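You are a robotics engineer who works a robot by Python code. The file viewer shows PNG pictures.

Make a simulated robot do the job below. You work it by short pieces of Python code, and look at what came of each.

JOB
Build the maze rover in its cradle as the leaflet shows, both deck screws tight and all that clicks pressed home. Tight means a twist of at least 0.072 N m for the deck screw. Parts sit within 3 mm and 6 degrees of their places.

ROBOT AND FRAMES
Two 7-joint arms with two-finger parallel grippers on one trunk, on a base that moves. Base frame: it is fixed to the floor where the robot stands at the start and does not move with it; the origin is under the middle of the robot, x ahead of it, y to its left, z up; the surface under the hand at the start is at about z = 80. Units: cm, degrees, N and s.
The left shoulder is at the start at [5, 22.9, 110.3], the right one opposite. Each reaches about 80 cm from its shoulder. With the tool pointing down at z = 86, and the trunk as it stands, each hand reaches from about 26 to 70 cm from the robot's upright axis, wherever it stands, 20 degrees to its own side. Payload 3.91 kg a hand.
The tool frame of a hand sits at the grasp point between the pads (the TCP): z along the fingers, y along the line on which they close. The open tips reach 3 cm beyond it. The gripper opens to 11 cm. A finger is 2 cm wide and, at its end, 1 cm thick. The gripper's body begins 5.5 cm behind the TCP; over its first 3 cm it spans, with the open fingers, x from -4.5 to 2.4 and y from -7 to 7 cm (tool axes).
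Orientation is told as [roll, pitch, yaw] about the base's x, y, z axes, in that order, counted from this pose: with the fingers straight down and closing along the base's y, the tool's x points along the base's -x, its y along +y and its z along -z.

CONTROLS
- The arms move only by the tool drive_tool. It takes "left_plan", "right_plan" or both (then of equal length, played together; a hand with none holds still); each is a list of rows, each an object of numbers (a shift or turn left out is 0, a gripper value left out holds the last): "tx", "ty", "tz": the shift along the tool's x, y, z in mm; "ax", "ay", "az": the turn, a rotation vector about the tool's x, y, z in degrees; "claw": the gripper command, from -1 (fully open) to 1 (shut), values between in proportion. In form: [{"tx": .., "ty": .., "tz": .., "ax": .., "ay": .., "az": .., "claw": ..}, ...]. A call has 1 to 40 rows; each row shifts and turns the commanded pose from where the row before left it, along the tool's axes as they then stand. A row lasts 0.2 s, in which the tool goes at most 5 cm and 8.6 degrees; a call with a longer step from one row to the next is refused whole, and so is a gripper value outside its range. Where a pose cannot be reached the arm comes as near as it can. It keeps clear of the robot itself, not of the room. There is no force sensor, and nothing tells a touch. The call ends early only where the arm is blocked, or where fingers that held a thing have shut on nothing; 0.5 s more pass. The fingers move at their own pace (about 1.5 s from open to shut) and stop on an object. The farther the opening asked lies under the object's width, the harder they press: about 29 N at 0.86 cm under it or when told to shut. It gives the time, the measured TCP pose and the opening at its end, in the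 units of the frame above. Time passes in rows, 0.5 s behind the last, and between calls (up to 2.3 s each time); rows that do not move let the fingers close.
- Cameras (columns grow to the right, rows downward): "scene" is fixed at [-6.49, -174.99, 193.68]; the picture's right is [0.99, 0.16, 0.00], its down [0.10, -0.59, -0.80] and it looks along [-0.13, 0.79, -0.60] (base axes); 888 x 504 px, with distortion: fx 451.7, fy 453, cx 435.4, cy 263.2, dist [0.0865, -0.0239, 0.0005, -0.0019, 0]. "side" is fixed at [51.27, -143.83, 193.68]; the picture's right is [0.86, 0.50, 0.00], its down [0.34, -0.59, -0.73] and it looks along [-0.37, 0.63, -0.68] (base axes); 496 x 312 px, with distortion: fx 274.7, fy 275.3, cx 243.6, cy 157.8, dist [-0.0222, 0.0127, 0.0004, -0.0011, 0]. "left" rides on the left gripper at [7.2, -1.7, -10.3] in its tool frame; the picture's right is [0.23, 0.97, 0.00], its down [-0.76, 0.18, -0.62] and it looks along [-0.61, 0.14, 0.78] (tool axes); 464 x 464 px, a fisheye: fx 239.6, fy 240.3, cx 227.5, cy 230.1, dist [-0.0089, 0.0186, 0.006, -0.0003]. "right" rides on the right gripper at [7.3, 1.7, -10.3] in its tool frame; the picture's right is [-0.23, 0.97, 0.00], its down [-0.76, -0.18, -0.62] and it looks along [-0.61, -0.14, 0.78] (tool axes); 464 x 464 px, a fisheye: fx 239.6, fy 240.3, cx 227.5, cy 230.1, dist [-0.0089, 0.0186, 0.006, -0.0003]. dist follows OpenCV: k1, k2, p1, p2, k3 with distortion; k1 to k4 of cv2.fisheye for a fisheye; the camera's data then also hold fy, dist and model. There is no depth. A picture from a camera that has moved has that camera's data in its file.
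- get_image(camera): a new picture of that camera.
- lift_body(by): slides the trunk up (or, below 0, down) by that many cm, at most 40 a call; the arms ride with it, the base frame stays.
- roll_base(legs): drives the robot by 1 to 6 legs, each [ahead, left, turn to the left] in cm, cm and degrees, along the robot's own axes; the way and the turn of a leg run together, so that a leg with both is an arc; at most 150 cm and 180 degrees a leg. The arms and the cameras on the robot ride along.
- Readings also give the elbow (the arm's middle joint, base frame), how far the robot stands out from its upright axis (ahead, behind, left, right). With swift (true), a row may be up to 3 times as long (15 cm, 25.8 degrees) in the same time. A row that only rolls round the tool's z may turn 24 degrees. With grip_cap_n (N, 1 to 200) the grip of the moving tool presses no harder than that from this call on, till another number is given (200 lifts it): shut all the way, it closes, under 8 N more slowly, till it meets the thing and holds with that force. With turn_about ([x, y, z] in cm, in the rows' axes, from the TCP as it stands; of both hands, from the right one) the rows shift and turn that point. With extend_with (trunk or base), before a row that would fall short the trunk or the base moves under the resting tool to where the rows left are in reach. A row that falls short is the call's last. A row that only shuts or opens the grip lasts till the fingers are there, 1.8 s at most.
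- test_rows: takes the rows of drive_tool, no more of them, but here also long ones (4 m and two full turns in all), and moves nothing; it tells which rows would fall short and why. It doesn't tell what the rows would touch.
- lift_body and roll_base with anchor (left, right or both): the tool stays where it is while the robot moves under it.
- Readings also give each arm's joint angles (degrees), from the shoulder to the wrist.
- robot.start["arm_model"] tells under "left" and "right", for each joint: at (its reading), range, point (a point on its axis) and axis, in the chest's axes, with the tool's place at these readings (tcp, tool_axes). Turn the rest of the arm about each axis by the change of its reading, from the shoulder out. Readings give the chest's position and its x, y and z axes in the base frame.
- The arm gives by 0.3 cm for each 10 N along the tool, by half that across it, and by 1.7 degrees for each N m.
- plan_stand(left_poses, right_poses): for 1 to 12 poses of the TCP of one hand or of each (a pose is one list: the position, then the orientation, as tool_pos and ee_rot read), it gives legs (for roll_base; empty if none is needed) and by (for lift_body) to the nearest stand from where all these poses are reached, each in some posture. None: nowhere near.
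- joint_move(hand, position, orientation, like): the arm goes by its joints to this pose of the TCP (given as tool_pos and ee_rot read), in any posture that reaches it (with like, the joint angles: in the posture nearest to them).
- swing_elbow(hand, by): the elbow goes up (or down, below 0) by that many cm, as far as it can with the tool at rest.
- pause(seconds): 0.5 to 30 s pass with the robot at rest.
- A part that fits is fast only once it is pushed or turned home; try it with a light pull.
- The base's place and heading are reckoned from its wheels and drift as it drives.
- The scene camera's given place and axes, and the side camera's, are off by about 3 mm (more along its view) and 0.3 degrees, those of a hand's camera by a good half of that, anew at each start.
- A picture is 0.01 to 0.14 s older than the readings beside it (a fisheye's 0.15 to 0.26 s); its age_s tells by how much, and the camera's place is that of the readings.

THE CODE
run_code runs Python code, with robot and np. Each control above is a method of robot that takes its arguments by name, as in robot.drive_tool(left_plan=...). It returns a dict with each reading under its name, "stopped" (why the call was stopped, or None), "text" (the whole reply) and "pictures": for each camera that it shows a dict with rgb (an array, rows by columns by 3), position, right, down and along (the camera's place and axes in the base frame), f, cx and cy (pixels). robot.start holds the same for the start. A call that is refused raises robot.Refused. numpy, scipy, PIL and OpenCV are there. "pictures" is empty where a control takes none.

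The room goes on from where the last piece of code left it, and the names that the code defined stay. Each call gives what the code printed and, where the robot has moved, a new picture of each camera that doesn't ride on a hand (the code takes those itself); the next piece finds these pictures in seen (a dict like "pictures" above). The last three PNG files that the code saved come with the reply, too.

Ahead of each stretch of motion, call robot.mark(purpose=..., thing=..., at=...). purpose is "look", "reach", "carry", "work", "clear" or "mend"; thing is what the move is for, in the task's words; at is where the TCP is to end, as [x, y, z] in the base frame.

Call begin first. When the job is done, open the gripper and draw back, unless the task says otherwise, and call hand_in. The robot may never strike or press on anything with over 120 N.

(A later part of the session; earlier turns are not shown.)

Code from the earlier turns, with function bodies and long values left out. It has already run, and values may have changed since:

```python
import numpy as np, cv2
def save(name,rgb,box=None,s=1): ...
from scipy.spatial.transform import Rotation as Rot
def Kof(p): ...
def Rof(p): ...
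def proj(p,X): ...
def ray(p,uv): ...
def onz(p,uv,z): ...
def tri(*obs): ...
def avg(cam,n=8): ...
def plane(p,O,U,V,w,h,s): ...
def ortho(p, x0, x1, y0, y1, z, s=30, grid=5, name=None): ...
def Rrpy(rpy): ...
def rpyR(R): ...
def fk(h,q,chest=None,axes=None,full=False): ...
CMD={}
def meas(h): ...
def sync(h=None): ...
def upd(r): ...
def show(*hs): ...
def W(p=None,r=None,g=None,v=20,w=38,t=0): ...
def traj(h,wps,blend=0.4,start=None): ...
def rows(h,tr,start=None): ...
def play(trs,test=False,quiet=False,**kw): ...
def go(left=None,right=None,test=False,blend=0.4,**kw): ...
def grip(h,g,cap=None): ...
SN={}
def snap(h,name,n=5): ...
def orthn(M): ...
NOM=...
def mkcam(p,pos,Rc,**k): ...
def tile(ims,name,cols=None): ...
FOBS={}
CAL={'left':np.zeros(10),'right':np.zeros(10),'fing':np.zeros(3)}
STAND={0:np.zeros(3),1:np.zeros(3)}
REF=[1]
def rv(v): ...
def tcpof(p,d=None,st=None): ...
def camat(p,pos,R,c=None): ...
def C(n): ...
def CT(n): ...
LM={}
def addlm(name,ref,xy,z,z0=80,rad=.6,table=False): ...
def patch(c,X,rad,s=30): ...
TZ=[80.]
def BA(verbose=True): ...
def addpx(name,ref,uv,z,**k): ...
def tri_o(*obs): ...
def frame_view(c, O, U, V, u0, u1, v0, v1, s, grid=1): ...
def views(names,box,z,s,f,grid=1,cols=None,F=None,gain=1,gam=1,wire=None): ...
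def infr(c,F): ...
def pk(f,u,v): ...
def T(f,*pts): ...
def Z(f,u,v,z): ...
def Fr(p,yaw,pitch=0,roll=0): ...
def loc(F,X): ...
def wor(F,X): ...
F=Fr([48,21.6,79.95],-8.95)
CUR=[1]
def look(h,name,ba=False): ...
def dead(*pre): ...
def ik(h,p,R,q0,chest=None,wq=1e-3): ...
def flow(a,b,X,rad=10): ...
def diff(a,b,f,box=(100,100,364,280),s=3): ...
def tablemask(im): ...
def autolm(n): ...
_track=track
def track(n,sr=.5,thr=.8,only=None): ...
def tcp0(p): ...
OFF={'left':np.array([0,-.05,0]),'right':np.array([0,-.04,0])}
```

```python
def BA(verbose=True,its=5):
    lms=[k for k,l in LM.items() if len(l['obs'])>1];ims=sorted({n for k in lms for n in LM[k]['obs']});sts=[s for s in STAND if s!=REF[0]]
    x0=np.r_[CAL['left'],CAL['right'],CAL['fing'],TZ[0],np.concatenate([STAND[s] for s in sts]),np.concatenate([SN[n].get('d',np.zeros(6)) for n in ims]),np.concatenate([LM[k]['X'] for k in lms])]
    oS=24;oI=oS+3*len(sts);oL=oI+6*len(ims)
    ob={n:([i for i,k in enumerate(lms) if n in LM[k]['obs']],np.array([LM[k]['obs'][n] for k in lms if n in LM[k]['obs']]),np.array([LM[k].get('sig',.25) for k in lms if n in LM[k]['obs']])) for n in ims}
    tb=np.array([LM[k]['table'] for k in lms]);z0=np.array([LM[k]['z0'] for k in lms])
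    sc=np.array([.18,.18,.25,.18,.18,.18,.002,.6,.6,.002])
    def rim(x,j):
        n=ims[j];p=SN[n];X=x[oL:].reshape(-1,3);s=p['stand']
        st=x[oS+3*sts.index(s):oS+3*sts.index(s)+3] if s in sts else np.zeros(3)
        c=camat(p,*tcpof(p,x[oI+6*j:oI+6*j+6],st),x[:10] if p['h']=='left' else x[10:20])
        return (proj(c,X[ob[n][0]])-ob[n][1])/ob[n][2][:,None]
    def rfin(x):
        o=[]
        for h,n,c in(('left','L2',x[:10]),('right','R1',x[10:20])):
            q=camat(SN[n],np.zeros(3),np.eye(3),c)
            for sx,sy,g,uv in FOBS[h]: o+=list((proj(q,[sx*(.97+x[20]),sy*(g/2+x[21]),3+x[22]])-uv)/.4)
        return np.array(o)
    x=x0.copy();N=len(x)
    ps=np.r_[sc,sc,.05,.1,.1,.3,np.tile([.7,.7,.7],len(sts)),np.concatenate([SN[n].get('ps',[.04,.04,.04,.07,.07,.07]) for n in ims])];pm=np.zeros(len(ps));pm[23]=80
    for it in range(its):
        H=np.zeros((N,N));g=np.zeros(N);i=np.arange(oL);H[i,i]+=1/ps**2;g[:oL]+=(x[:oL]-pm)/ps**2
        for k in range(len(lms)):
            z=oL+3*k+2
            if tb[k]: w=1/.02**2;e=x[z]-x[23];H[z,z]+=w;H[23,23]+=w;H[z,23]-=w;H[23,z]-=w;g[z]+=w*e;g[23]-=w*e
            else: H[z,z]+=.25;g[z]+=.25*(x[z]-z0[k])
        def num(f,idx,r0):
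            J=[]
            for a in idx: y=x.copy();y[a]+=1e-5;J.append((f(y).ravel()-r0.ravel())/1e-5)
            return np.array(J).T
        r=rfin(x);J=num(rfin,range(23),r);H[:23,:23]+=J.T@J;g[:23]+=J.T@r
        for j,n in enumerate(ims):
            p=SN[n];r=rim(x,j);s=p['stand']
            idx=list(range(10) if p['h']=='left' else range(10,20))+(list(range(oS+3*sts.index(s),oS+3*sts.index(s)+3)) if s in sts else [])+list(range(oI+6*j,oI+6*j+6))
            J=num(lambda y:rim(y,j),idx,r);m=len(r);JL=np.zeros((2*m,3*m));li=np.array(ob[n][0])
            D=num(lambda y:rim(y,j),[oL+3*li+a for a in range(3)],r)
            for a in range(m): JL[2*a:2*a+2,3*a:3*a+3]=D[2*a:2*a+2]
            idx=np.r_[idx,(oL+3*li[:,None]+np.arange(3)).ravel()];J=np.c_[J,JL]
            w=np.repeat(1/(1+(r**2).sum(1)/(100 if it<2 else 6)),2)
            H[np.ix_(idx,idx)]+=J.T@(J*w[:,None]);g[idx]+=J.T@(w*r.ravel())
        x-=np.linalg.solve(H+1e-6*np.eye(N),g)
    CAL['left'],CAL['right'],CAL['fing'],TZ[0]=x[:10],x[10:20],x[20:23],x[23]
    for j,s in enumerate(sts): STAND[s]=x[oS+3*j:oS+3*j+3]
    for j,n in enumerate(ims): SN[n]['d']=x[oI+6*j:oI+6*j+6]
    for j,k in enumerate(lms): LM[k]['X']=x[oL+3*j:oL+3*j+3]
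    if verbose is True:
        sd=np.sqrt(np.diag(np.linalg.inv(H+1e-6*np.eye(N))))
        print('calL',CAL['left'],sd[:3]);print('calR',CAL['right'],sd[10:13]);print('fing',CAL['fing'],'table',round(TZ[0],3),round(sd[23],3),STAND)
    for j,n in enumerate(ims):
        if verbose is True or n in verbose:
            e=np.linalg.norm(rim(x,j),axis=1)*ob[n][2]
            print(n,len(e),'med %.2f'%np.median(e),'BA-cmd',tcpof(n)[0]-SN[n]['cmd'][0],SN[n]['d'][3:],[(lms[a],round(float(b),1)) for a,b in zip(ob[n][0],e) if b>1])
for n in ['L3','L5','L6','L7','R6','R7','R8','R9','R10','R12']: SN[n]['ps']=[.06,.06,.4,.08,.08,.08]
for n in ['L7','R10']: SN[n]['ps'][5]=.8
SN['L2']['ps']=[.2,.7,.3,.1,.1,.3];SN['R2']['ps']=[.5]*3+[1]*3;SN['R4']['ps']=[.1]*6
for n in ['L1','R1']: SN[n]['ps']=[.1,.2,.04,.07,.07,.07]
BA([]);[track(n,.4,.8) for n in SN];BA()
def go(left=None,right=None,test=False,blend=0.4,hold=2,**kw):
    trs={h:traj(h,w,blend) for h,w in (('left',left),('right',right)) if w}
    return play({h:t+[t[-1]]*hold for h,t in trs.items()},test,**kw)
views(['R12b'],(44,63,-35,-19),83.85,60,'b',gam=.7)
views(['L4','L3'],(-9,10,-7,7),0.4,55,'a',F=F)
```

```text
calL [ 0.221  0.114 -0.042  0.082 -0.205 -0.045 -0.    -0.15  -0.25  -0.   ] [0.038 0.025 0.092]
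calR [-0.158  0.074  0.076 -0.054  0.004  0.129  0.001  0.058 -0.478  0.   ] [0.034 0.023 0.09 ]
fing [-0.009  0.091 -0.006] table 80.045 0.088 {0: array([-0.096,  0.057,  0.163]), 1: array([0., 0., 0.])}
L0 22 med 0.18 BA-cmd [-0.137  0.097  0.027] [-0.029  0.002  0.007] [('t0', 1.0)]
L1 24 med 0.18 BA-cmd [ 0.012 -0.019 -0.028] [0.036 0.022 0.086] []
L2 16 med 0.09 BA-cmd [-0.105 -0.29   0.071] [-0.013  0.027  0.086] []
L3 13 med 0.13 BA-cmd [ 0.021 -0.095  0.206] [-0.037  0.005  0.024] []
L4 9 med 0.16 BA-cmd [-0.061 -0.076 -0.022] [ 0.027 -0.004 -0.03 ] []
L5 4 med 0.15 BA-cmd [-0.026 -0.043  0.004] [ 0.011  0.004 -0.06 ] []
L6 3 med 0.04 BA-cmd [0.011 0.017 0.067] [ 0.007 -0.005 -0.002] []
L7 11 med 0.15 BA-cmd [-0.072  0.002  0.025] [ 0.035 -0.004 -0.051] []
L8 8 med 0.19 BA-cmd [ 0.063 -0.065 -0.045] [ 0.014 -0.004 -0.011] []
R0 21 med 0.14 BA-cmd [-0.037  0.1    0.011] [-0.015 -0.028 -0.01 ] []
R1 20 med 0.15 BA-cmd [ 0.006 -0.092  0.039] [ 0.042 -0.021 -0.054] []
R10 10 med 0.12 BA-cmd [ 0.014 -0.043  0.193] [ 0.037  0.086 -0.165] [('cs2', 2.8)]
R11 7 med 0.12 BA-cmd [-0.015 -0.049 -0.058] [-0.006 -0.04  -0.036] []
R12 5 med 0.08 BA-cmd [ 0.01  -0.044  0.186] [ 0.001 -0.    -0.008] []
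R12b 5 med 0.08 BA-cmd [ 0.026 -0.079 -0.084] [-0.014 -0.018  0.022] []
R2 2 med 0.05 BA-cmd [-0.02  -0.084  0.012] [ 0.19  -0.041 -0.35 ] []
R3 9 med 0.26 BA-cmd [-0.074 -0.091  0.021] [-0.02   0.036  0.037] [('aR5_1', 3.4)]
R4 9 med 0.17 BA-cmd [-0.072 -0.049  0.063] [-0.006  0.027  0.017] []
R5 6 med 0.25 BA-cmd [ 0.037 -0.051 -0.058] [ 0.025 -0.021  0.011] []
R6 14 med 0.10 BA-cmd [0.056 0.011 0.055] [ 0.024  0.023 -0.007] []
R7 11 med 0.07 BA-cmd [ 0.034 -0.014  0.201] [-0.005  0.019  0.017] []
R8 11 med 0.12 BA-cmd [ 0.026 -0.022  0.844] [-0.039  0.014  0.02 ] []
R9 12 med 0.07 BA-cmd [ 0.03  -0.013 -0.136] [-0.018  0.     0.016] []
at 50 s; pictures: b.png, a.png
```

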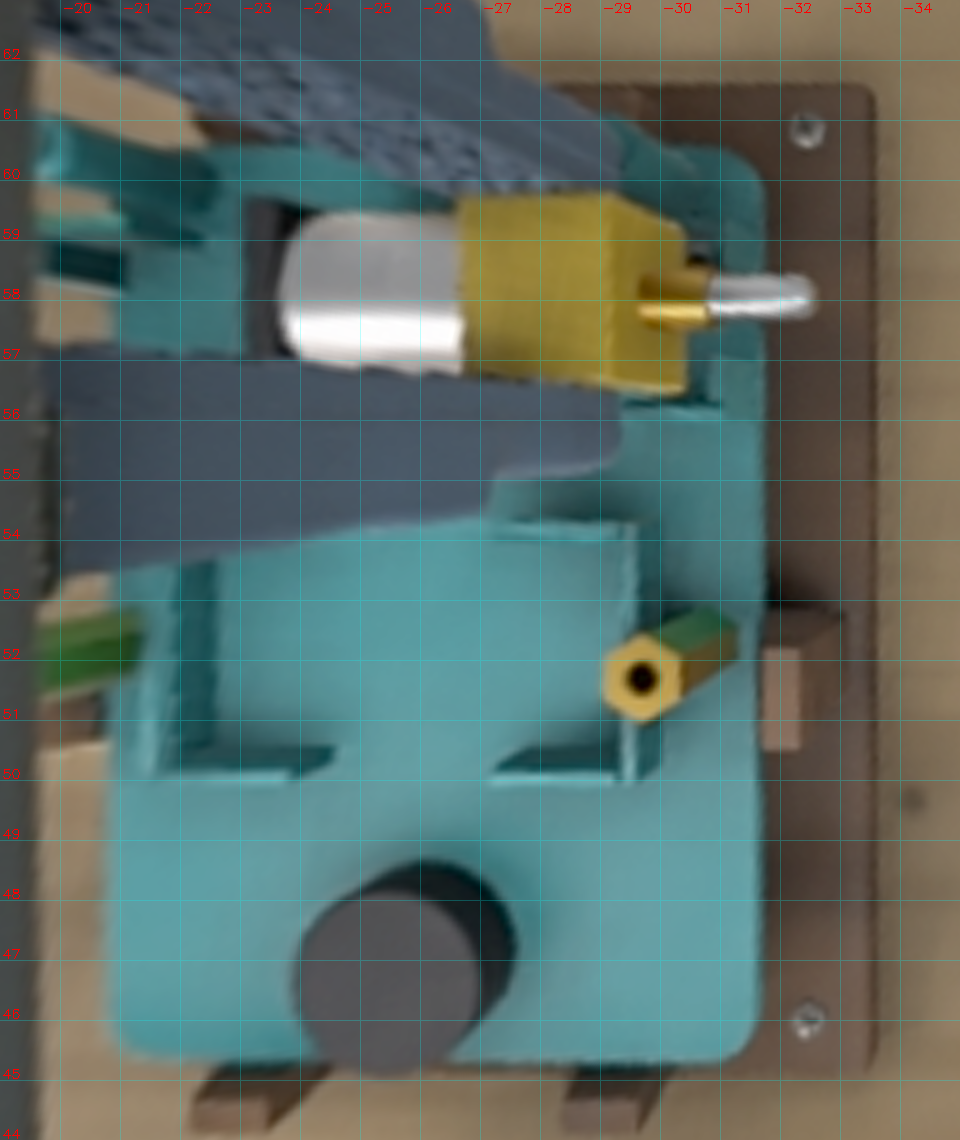

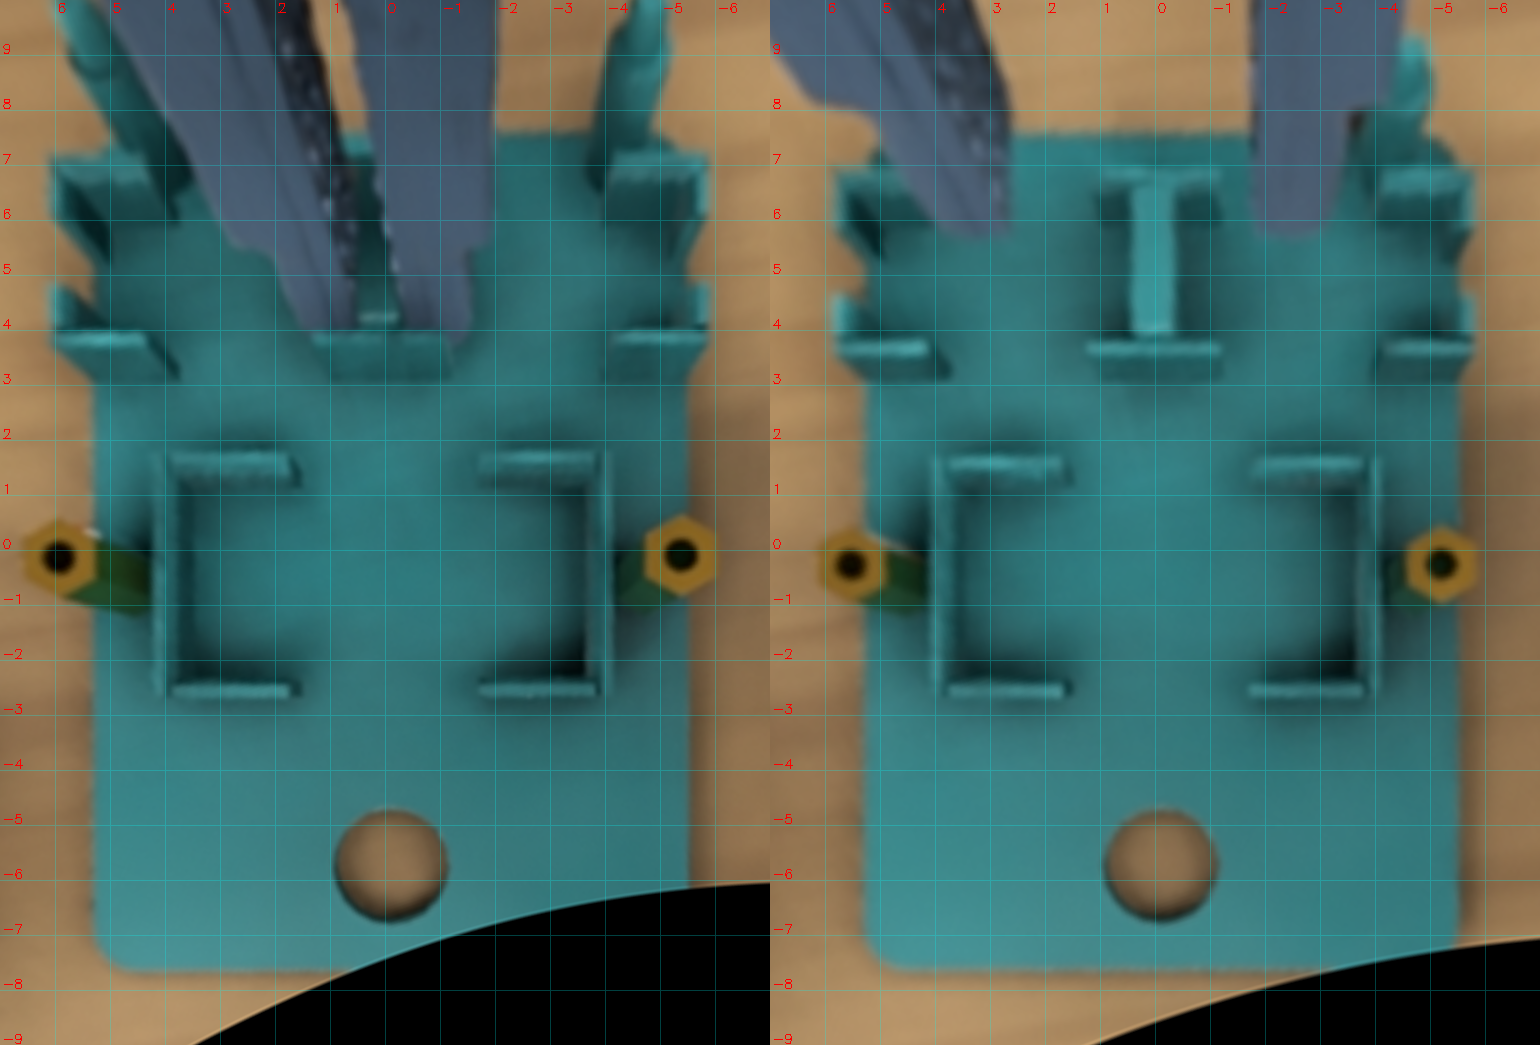

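```python
FC=Fr([52.92,-26.18,83.88],-.45)
zt=tcpof('R12b')[0][2]-(tcpof('R11')[0][2]-82.43)
a,b,c_,d=Z('b',612,194,zt),Z('b',607,386,zt),Z('b',245,203,zt),Z('b',243,340,zt)
print(zt,a,b,c_,d,'bottom',Z('b',683,393,zt-2.38),Z('b',685,229,zt-2.38))
mc=np.array([(a[0]+b[0])/2,(a[1]+b[1]+c_[1]+d[1])/4]);pc=wor(FC,[4.61,-2.745,0]);print(mc,pc)
tg=CMD['right'][0].copy();tg[:2]+=pc[:2]-mc;print(tg)
```

```text
88.13401112735221 [ 58.744 -31.244  88.134] [ 56.371 -31.182  88.134] [ 58.632 -26.71   88.134] [ 56.94  -26.685  88.134] bottom [ 56.377 -31.156  85.754] [ 58.796 -31.185  85.754]
[ 57.557 -28.955] [ 57.508 -28.961  83.88 ]
[ 57.501 -29.856  90.3  ]
at 50 s; pictures: none, as the robot has not moved
```

```python
robot.mark(purpose='mend',thing='motor',at=[57.5,-40.3,84.0])
go(right=[W([57.55,-29.85,91.6],v=6),W([57.5,-41.5,91],v=14),W([57.5,-41.5,85.5],v=9),W([57.5,-41.5,84.55],v=3)],hold=0)
grip('right',3.4)
go(right=[W([57.5,-40.33,84.0],v=3)])
look('right','R13',True)
views(['R13'],(53.5,61.5,-46,-37),82.43,70,'a')
```

```text
right pos [ 57.56 -41.4   84.44] rot [0.3, 0.0, 90.1] gap 2.29 err [ 0.06  0.1  -0.11] [-0.   0.3  0.1] q [  91.   42. -103.   97.   89.  -77.  -35.]
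t 52.3 chest [9.86, -21.96, 110.29] base [9.75, -22.04, -0.1]
right pos [ 57.57 -41.42  84.44] rot [0.2, 0.0, 90.1] gap 3.42 err [ 0.07  0.08 -0.11] [-0.   0.2  0.1] q [  91.   42. -103.   97.   89.  -77.  -35.]
t 52.9 chest [9.85, -21.96, 110.3] base [9.75, -22.04, -0.1]
right pos [ 57.45 -40.39  83.96] rot [0.2, 0.0, 90.1] gap 3.42 err [-0.05 -0.06 -0.04] [-0.   0.2  0.1] q [  90.   40. -103.   96.   89.  -77.  -34.]
t 54.4 chest [9.85, -21.96, 110.29] base [9.75, -22.04, -0.1]
R13 tracked 6
R13 6 med 0.16 BA-cmd [ 0.02  -0.028 -0.013] [-0.012 -0.004  0.018] []
R13 tcp [ 57.52  -40.358  83.987] [ 0.19   0.047 90.186] minus cmd [ 0.02  -0.028 -0.013]
at 54 s; pictures: scene, side, a.png
```

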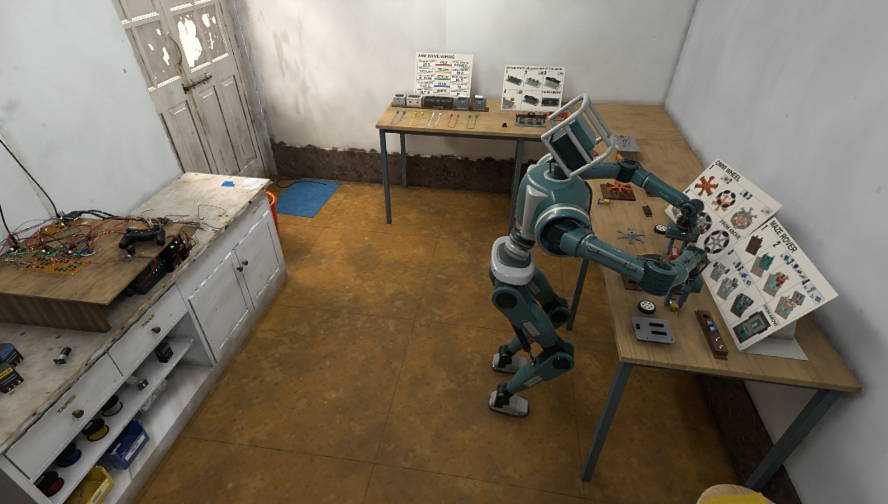

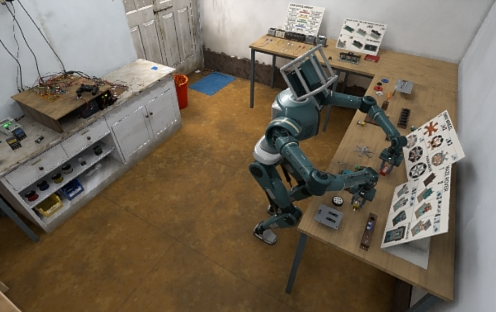

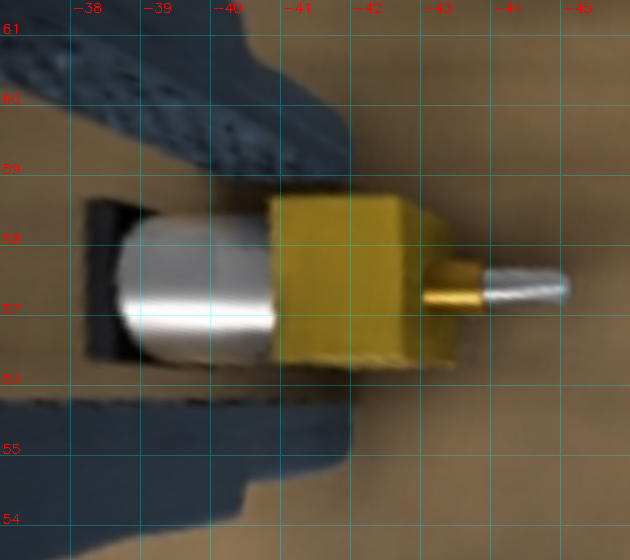

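```python
go(right=[W([57.48,-40.24,84.0],v=1)],hold=0,quiet=True,blend=.1)
grip('right',0)
robot.mark(purpose='carry',thing='motor',at=[57.5,-28.7,87.85])
go(right=[W([57.48,-40.24,88.5],v=9),W([57.5,-37,91.5],v=12),W([57.5,-28.7,91.5],[0,0,89.6],v=12),W([57.5,-28.7,89.7],v=5)])
look('right','R14',True)
views(['R14'],(44,63,-35,-19),83.88,60,'b',gam=.7)
```

```text
right pos [ 57.52 -40.27  83.93] rot [0.3, 0.0, 90.1] gap 2.31 err [ 0.04 -0.03 -0.07] [-0.   0.3  0.1] q [  90.   40. -103.   96.   89.  -77.  -34.]
t 55.6 chest [9.85, -21.96, 110.29] base [9.75, -22.04, -0.1]
right pos [ 57.59 -28.69  89.71] rot [0.1, 0.2, 89.6] gap 2.31 err [0.09 0.01 0.01] [-0.199  0.101 -0.   ] q [ 94.  23. -98.  90.  94. -84. -23.]
t 58.5 chest [9.86, -21.96, 110.3] base [9.75, -22.04, -0.1]
R14 tracked 3
R14 3 med 0.10 BA-cmd [ 0.047  0.024 -0.   ] [ 0.019  0.004 -0.   ] []
R14 tcp [ 57.547 -28.676  89.7  ] [ 0.132  0.109 89.638] minus cmd [ 0.047  0.024 -0.   ]
at 59 s; pictures: scene, side, b.png
```

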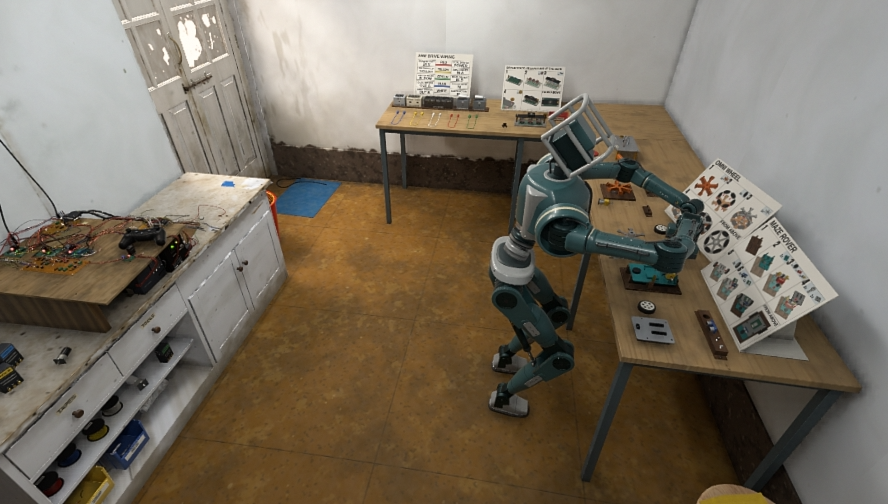

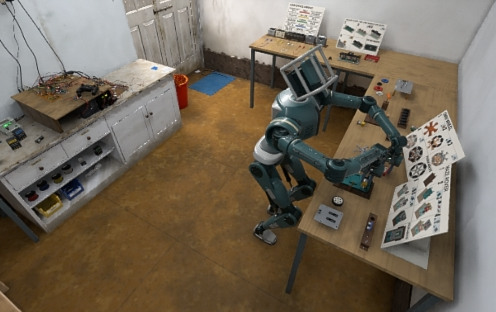

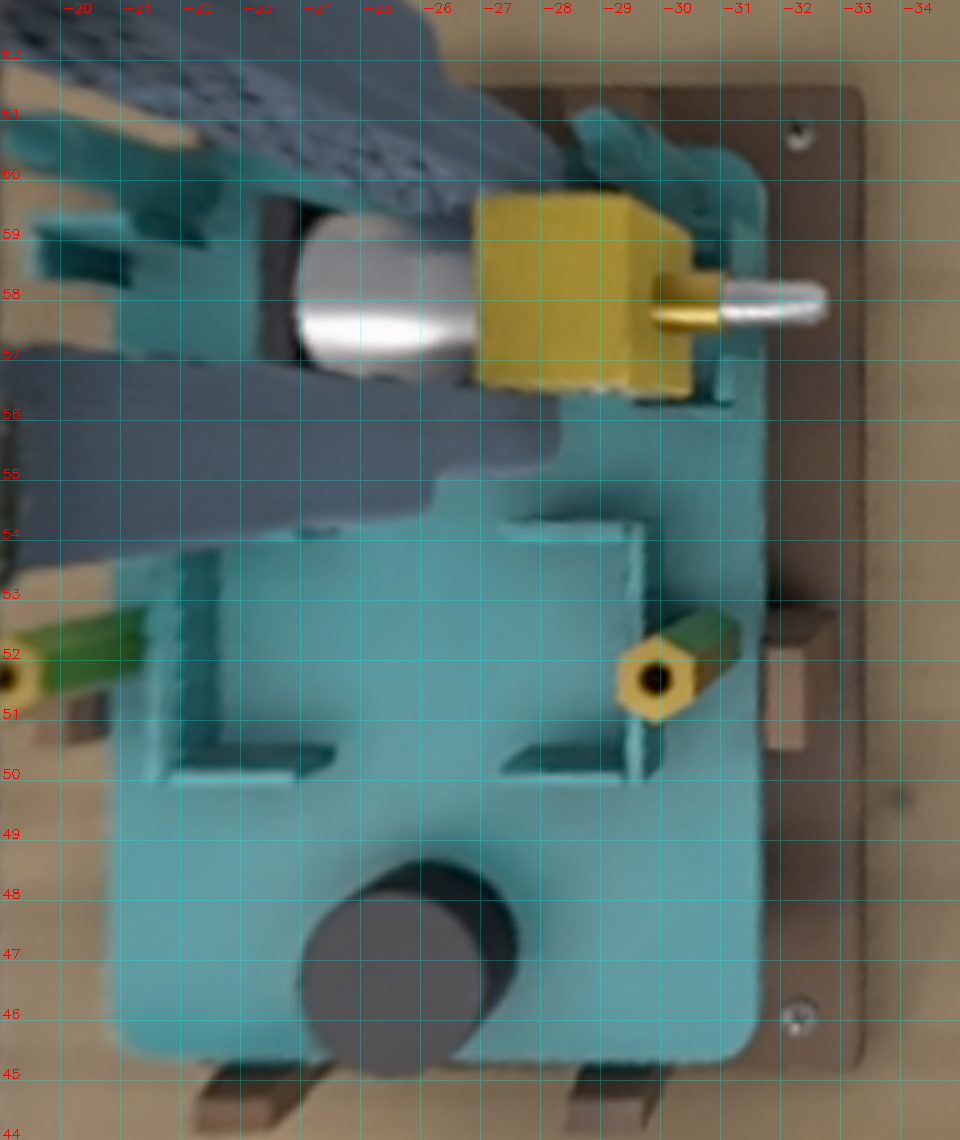

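```python
FC=Fr([52.93,-26.21,83.88],-.45)
zt=tcpof('R14')[0][2]-(83.99-82.43)
a,b,c_,d=Z('b',630,194,zt),Z('b',626,390,zt),Z('b',262,198,zt),Z('b',258,350,zt)
mc=np.array([(a[0]+b[0])/2,(a[1]+b[1]+c_[1]+d[1])/4]);pc=wor(FC,[4.61,-2.745,0]);print(mc,pc,Z('b',692,398,zt-2.38))
tg=CMD['right'][0].copy();tg[:2]+=pc[:2]-mc;print(tg)
assert np.linalg.norm(pc[:2]-mc)<.15
robot.mark(purpose='work',thing='motor',at=[tg[0],tg[1],87.83])
go(right=[W([tg[0],tg[1],89.35],v=2),W([tg[0],tg[1],87.85],v=2)])
def lookc(h,name,ba=True):
    p=snap(h,name);p['stand']=CUR[0];p['contact']=True;p['ps']=[.08,.08,.1,.08,.08,.08];track(name,.5,.8)
    if ba: BA([name],3)
    print(name,'tcp',tcpof(name)[0],rpyR(tcpof(name)[1]))
lookc('right','R15')
views(['R15'],(49,63,-35,-19),83.88,50,'a',gam=.7)
if meas('right')[0][2]<88.3:
    go(right=[W([tg[0],tg[1],87.2],v=1)]);lookc('right','R16');diff('R15','R16','b')
```

```text
[ 57.509 -28.9  ] [ 57.518 -28.991  83.88 ] [ 56.298 -31.152  85.76 ]
[ 57.509 -28.791  89.7  ]
right pos [ 57.54 -28.81  87.8 ] rot [0.2, 0.1, 89.6] gap 2.31 err [ 0.031 -0.019 -0.05 ] [-0.099  0.201 -0.   ] q [  93.   23. -100.   90.   93.  -81.  -23.]
t 60.4 chest [9.83, -21.88, 110.17] base [9.75, -22.04, -0.1]
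R15 2 med 0.14 BA-cmd [-0.003 -0.035  0.016] [-0.003  0.003 -0.038] []
R15 tcp [ 57.506 -28.827  87.866] [ 0.232  0.09  89.615]
right pos [ 57.58 -28.8   87.79] rot [0.2, 0.1, 89.6] gap 2.31 err [ 0.071 -0.009  0.59 ] [-0.099  0.201 -0.   ] q [  93.   23. -100.   90.   93.  -81.  -23.]
t 62.1 chest [9.74, -21.96, 110.24] base [9.75, -22.04, -0.1]
R16 3 med 0.18 BA-cmd [ 0.017 -0.029  0.662] [-0.007  0.002 -0.023] []
R16 tcp [ 57.526 -28.821  87.862] [ 0.241  0.121 89.622]
at 62 s; pictures: scene, side, a.png, b.png
```

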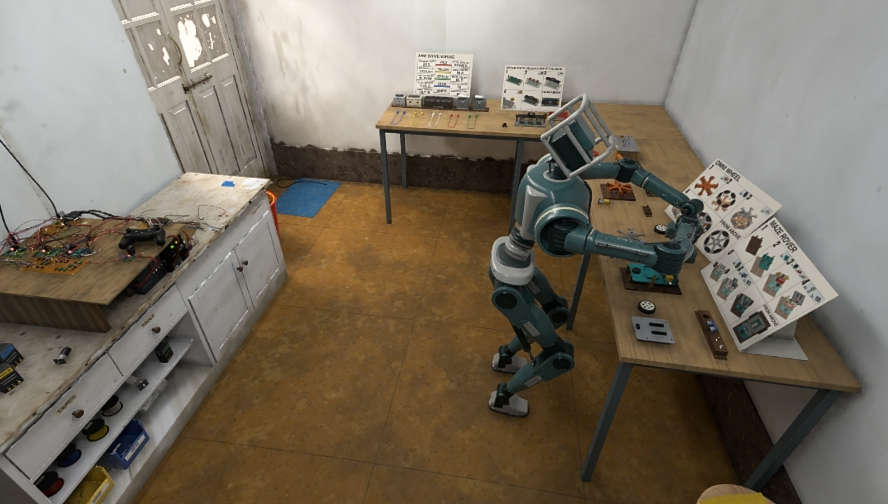

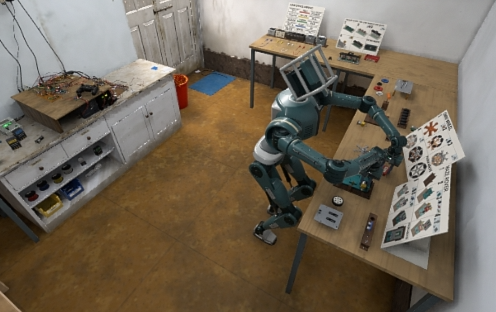

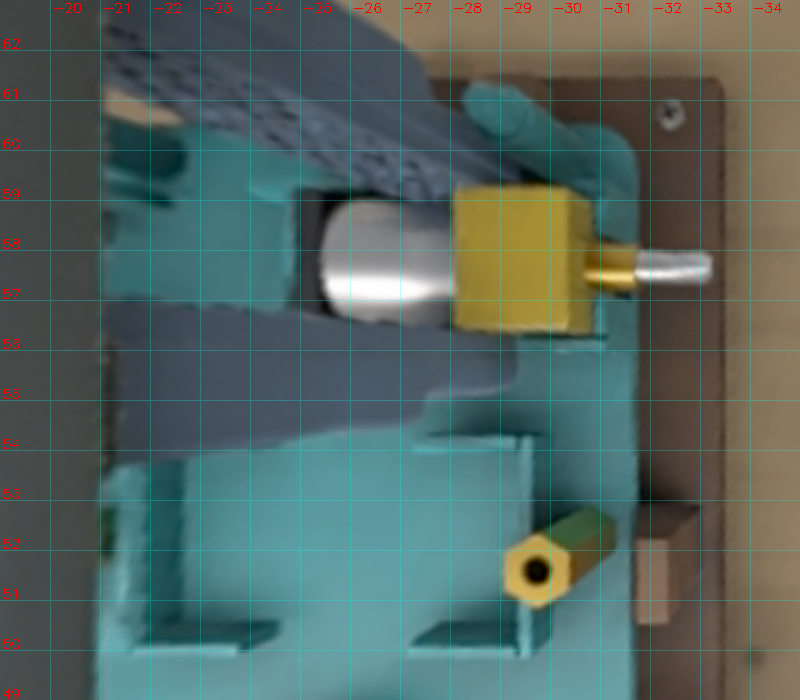

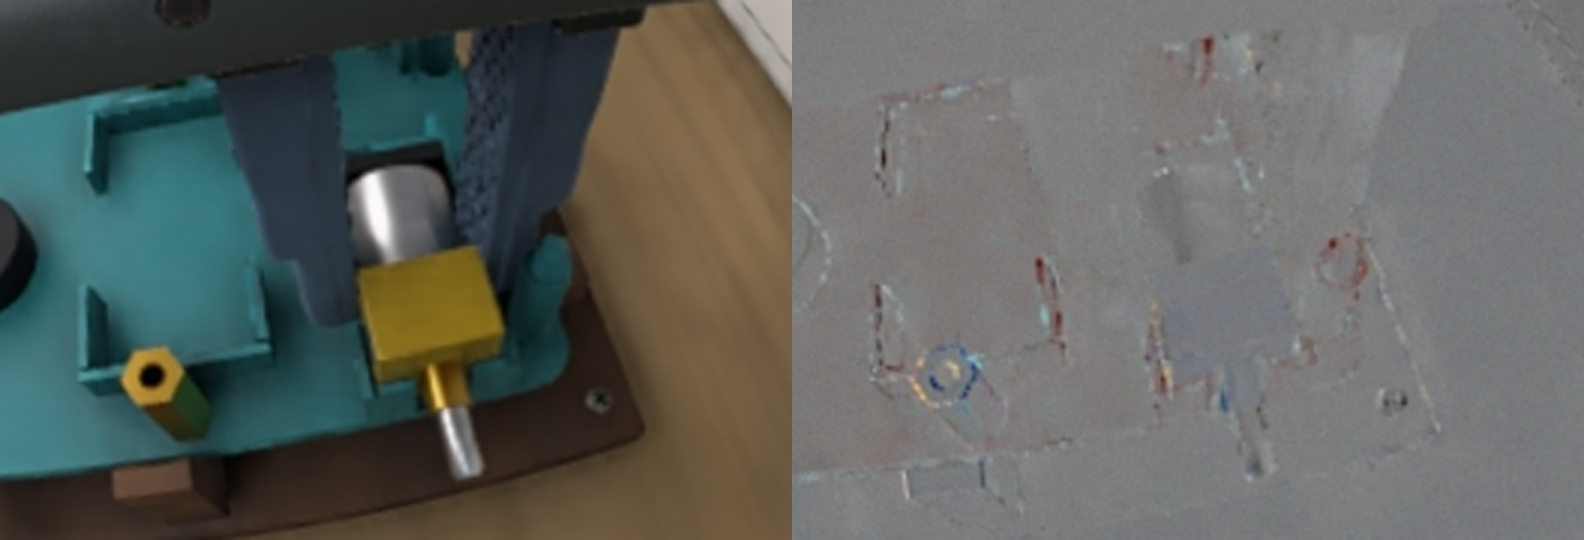

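```python
go(right=[W([tg[0],tg[1],88.15],v=2)]);lookc('right','R17');diff('R16','R17','b')
```

```text
right pos [ 57.47 -28.8   88.1 ] rot [0.2, 0.2, 89.6] gap 2.31 err [-0.039 -0.009 -0.05 ] [-0.199  0.201 -0.   ] q [  93.   23. -100.   90.   93.  -82.  -23.]
t 63.6 chest [9.94, -21.98, 110.14] base [9.75, -22.04, -0.1]
R17 3 med 0.13 BA-cmd [ 0.01  -0.088 -0.111] [-0.009 -0.017 -0.   ] []
R17 tcp [ 57.519 -28.879  88.039] [ 0.174  0.14  89.633]
at 64 s; pictures: scene, side, b.png
```

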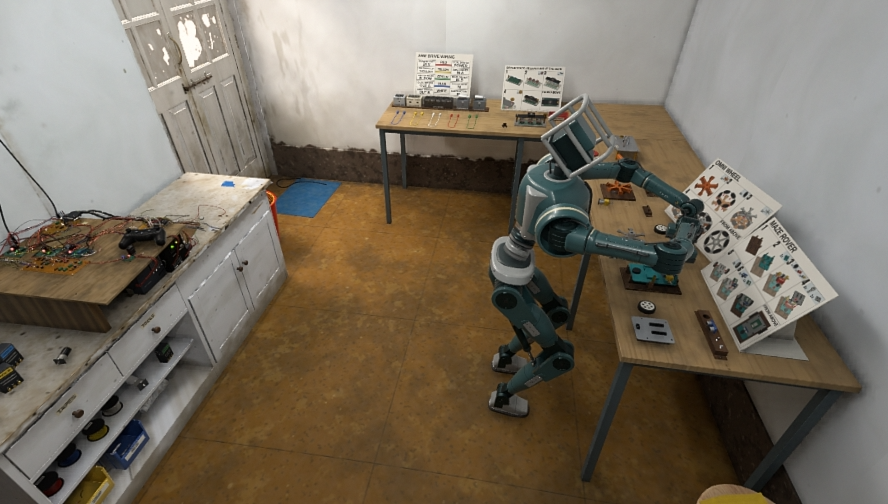

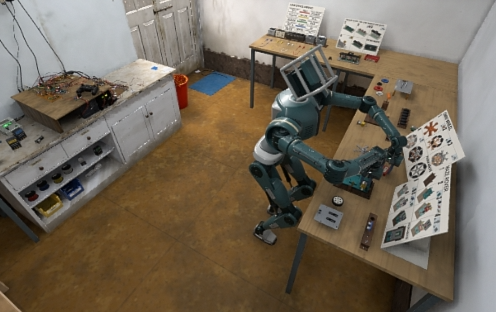

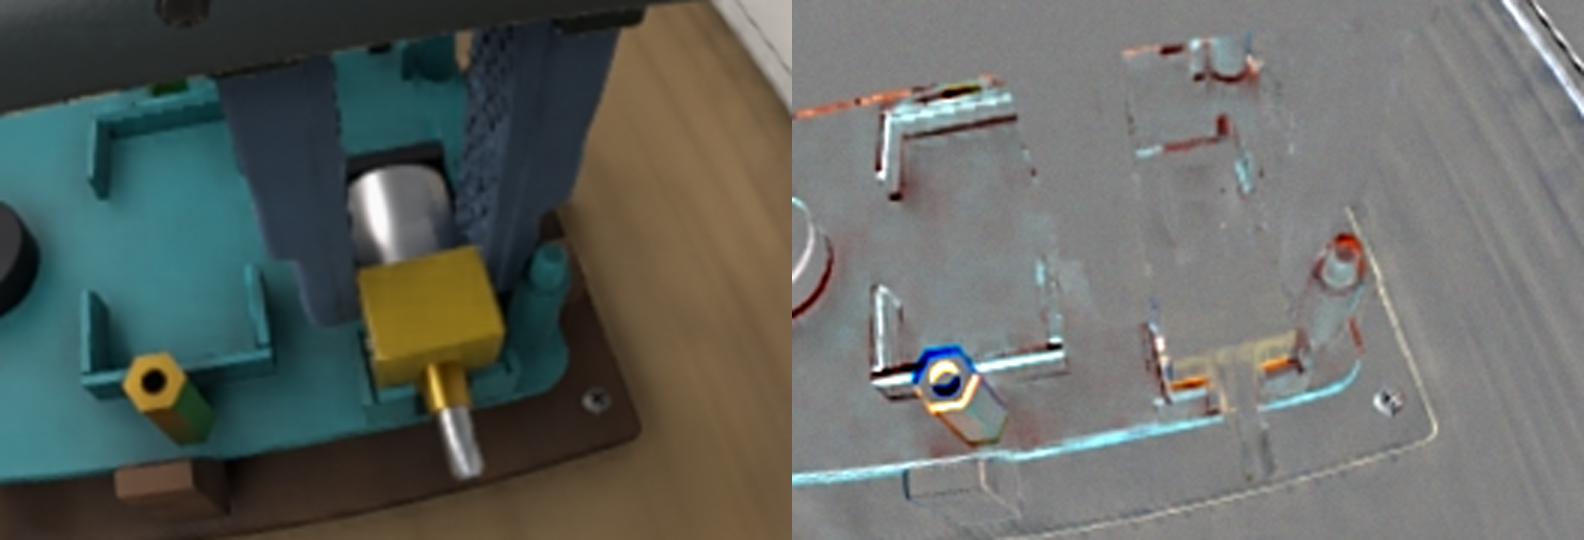

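```python
robot.mark(purpose='clear',thing='motor',at=[tg[0],tg[1],92])
go(right=[W([tg[0],tg[1],87.83],v=2)],quiet=True,hold=0)
grip('right',3.1)
robot.mark(purpose='carry',thing='battery',at=[52.37,-26.2,87.55])
pb=wor(FC,[-.56,0,0]);print(pb)
wr=[W([tg[0],tg[1],92],v=10),W([50,-52,92],[0,0,40],g=6.8,v=22),W([49.3,-55.25,89],[0,0,0],v=10)]
wl=[W(t=.6),W([65.69,-7.46,88],v=7),W([62,-11,92.5],[0,0,81],v=10),W([pb[0],pb[1]+1,92.5],[0,0,89.55],v=15),W([pb[0],pb[1]+.03,89.3],v=6)]
go(wl,wr,test=True);go(wl,wr)
look('right','R18');look('left','L9',True)
views(['L9'],(44,63,-35,-19),83.88,55,'a',gam=.7)
views(['R18','R1'],(40,55,-62,-48.5),82.25,55,'b')
```

```text
right pos [ 57.47 -28.83  87.8 ] rot [0.1, 0.2, 89.6] gap 3.12 err [-0.039 -0.039 -0.03 ] [-0.199  0.101 -0.   ] q [  93.   23. -100.   90.   93.  -81.  -23.]
t 65.0 chest [9.93, -21.98, 110.14] base [9.75, -22.04, -0.1]
[ 52.37  -26.206  83.88 ]
23 rows: every row is in reach
left pos [ 52.41 -26.19  89.06] rot [0.1, -0.1, 89.7] gap 3.32 err [ 0.04  -0.014 -0.24 ] [0.101 0.099 0.15 ] q [ 90.   8. -94.  89. -90.  86.  -9.]
right pos [ 49.23 -55.24  88.86] rot [0.0, 0.0, -0.2] gap 6.78 err [-0.07  0.01 -0.14] [ 0.   0.  -0.2] q [  98.   72. -104.  115.   90.  -84.   42.]
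t 69.8 chest [9.92, -21.98, 110.12] base [9.75, -22.04, -0.1]
R18 tracked 9
R18 tcp [ 49.283 -55.281  88.947] [-0.025  0.027 -0.088] minus cmd [-0.017 -0.031 -0.053]
L9 tracked 3
L9 3 med 0.13 BA-cmd [ 0.095 -0.026 -0.113] [ 0.043 -0.069  0.026] []
L9 tcp [ 52.465 -26.202  89.187] [ 0.002 -0.192 89.733] minus cmd [ 0.095 -0.026 -0.113]
at 70 s; pictures: scene, side, a.png, b.png
```

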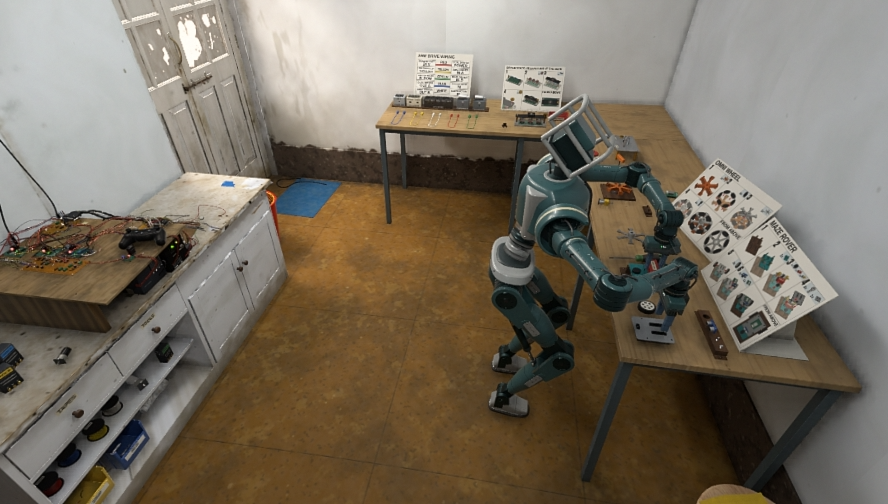

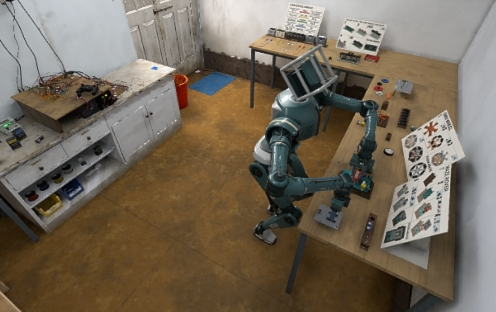

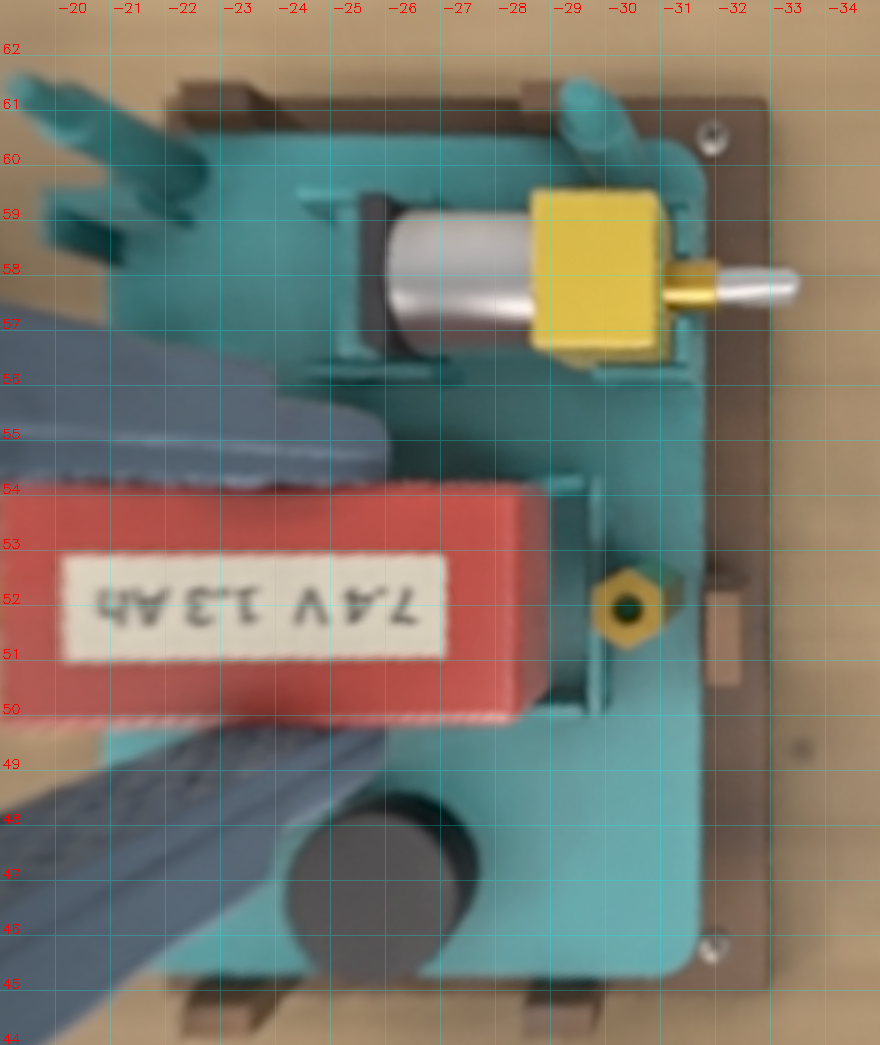

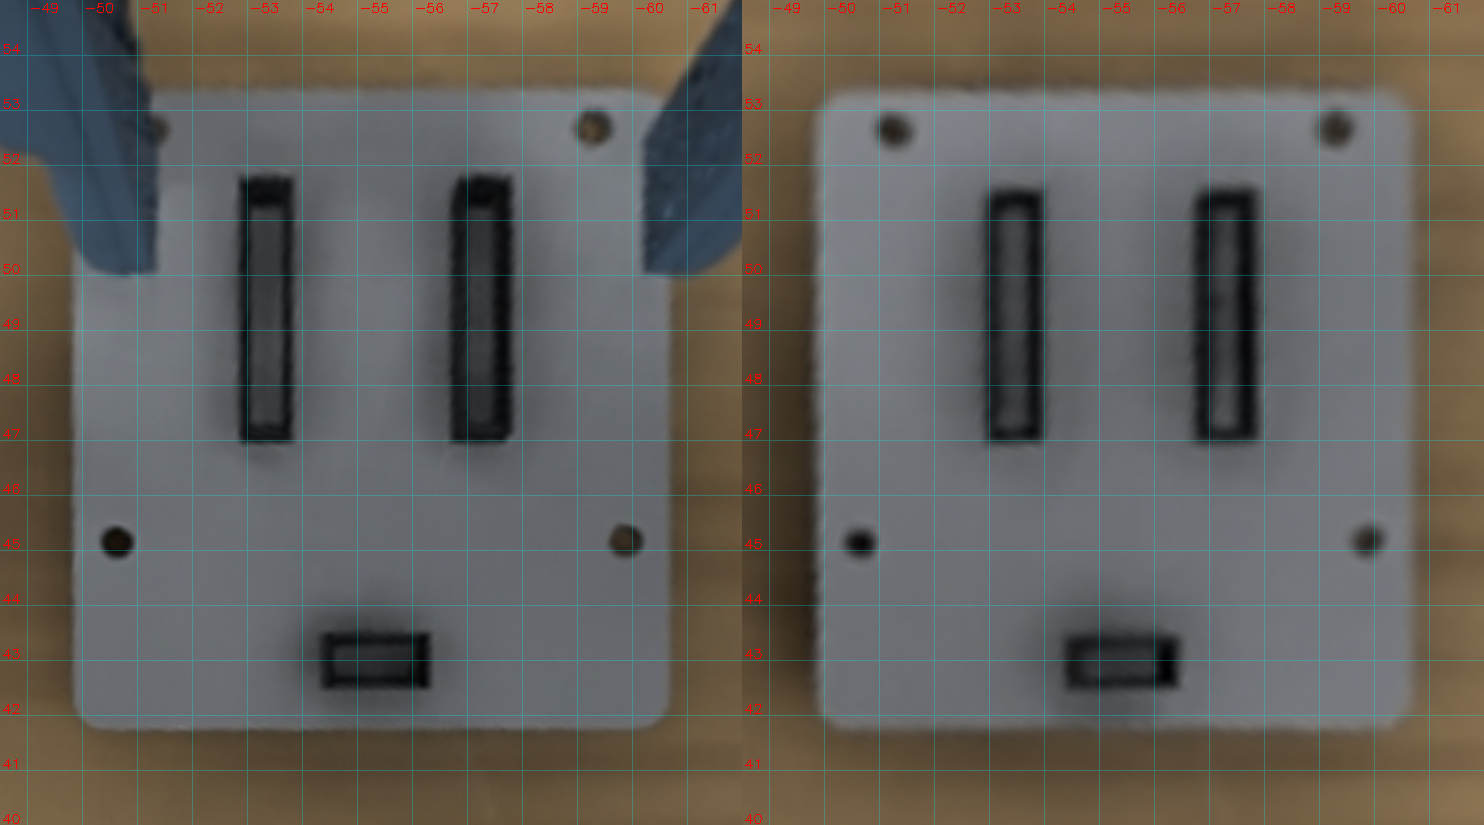

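```python
zt=tcpof('L9')[0][2]-(tcpof('L8')[0][2]-82.4)
so=Z('a',627,609,86.38);bc=Z('a',254,607,zt);print('standoff',so,wor(FC,[-.555,-4.61,0]),'batt',bc,'bottom edge',Z('a',549,590,zt-2.36),'top edge',Z('a',516,600,zt))
pb=so+[.037,4.61,0];d=pb[:2]-bc[:2];print(d);assert np.linalg.norm(d)<.3
tl=CMD['left'][0].copy();tl[:2]+=d
robot.mark(purpose='work',thing='battery',at=[tl[0],tl[1],87.55])
go([W([tl[0],tl[1],89.0],v=2),W([tl[0],tl[1],87.6],v=2)]);lookc('left','L10')
views(['L10'],(44,63,-35,-19),83.88,45,'a',gam=.7)
if meas('left')[0][2]<87.9:
    go([W([tl[0],tl[1],87.05],v=1)]);lookc('left','L11');diff('L10','L11','b')
```

```text
standoff [ 52.267 -30.928  86.38 ] [ 52.339 -30.815  83.88 ] batt [ 52.497 -26.198  87.872] bottom edge [ 52.458 -29.475  85.512] top edge [ 52.591 -29.741  87.872]
[-0.193 -0.119]
left pos [ 52.24 -26.37  87.93] rot [-0.3, -0.7, 89.8] gap 3.32 err [ 0.063 -0.075  0.33 ] [ 0.698 -0.304  0.248] q [ 89.   7. -95.  89. -91.  86.  -9.]
t 71.6 chest [9.9, -21.98, 110.13] base [9.75, -22.04, -0.1]
L10 3 med 0.12 BA-cmd [ 0.029 -0.085  0.515] [-0.014  0.023 -0.029] []
L10 tcp [ 52.207 -26.38   88.115] [-0.315 -0.685 89.695]
at 72 s; pictures: scene, side, a.png
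```

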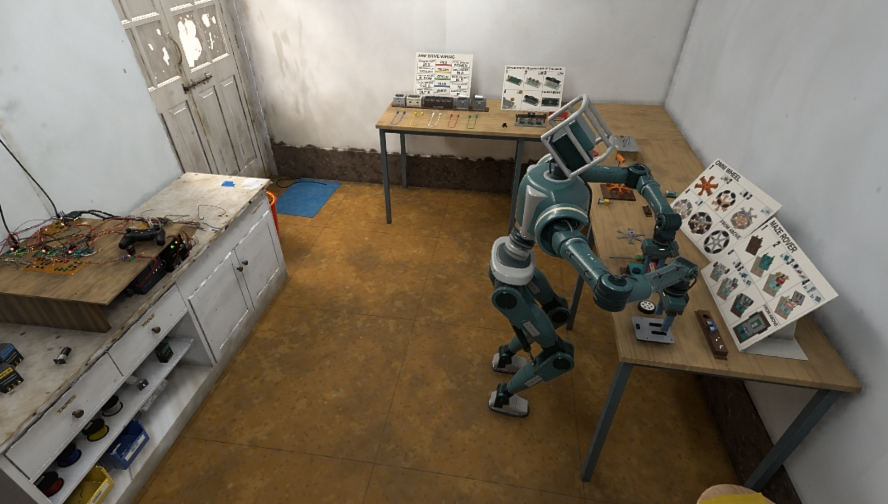

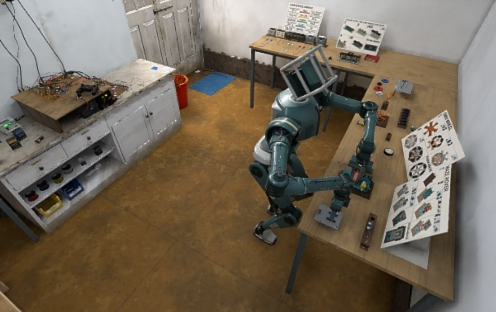

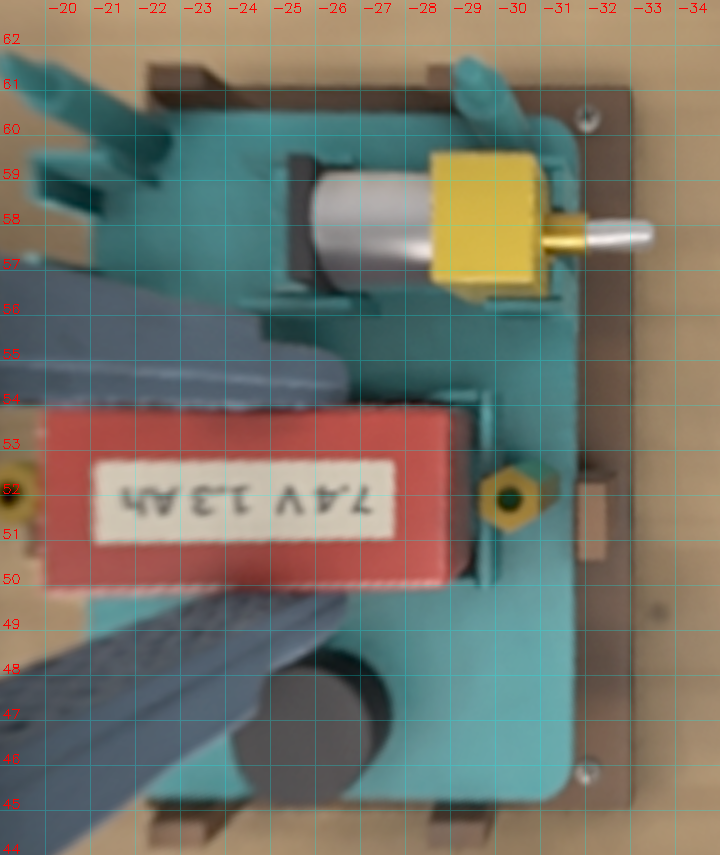

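```python
tile([cv2.resize(SN[n]['rgb'][70:280,150:300][::-1,::-1],None,fx=3.5,fy=3.5,interpolation=cv2.INTER_CUBIC) for n in ['L8','L9','L10']],'a.png')
S=avg('scene',6);D=avg('side',6)
tile([cv2.resize(S['rgb'][235:300,610:690],None,fx=10,fy=10,interpolation=cv2.INTER_CUBIC),cv2.resize(D['rgb'][160:203,328:381],None,fx=15,fy=15,interpolation=cv2.INTER_CUBIC)],'b.png')
views(['L6'],(49.5,55.5,-31.5,-21),83.88,140,'c',gam=.7,grid=0)
```

```text
at 72 s; pictures: a.png, b.png, c.png
```

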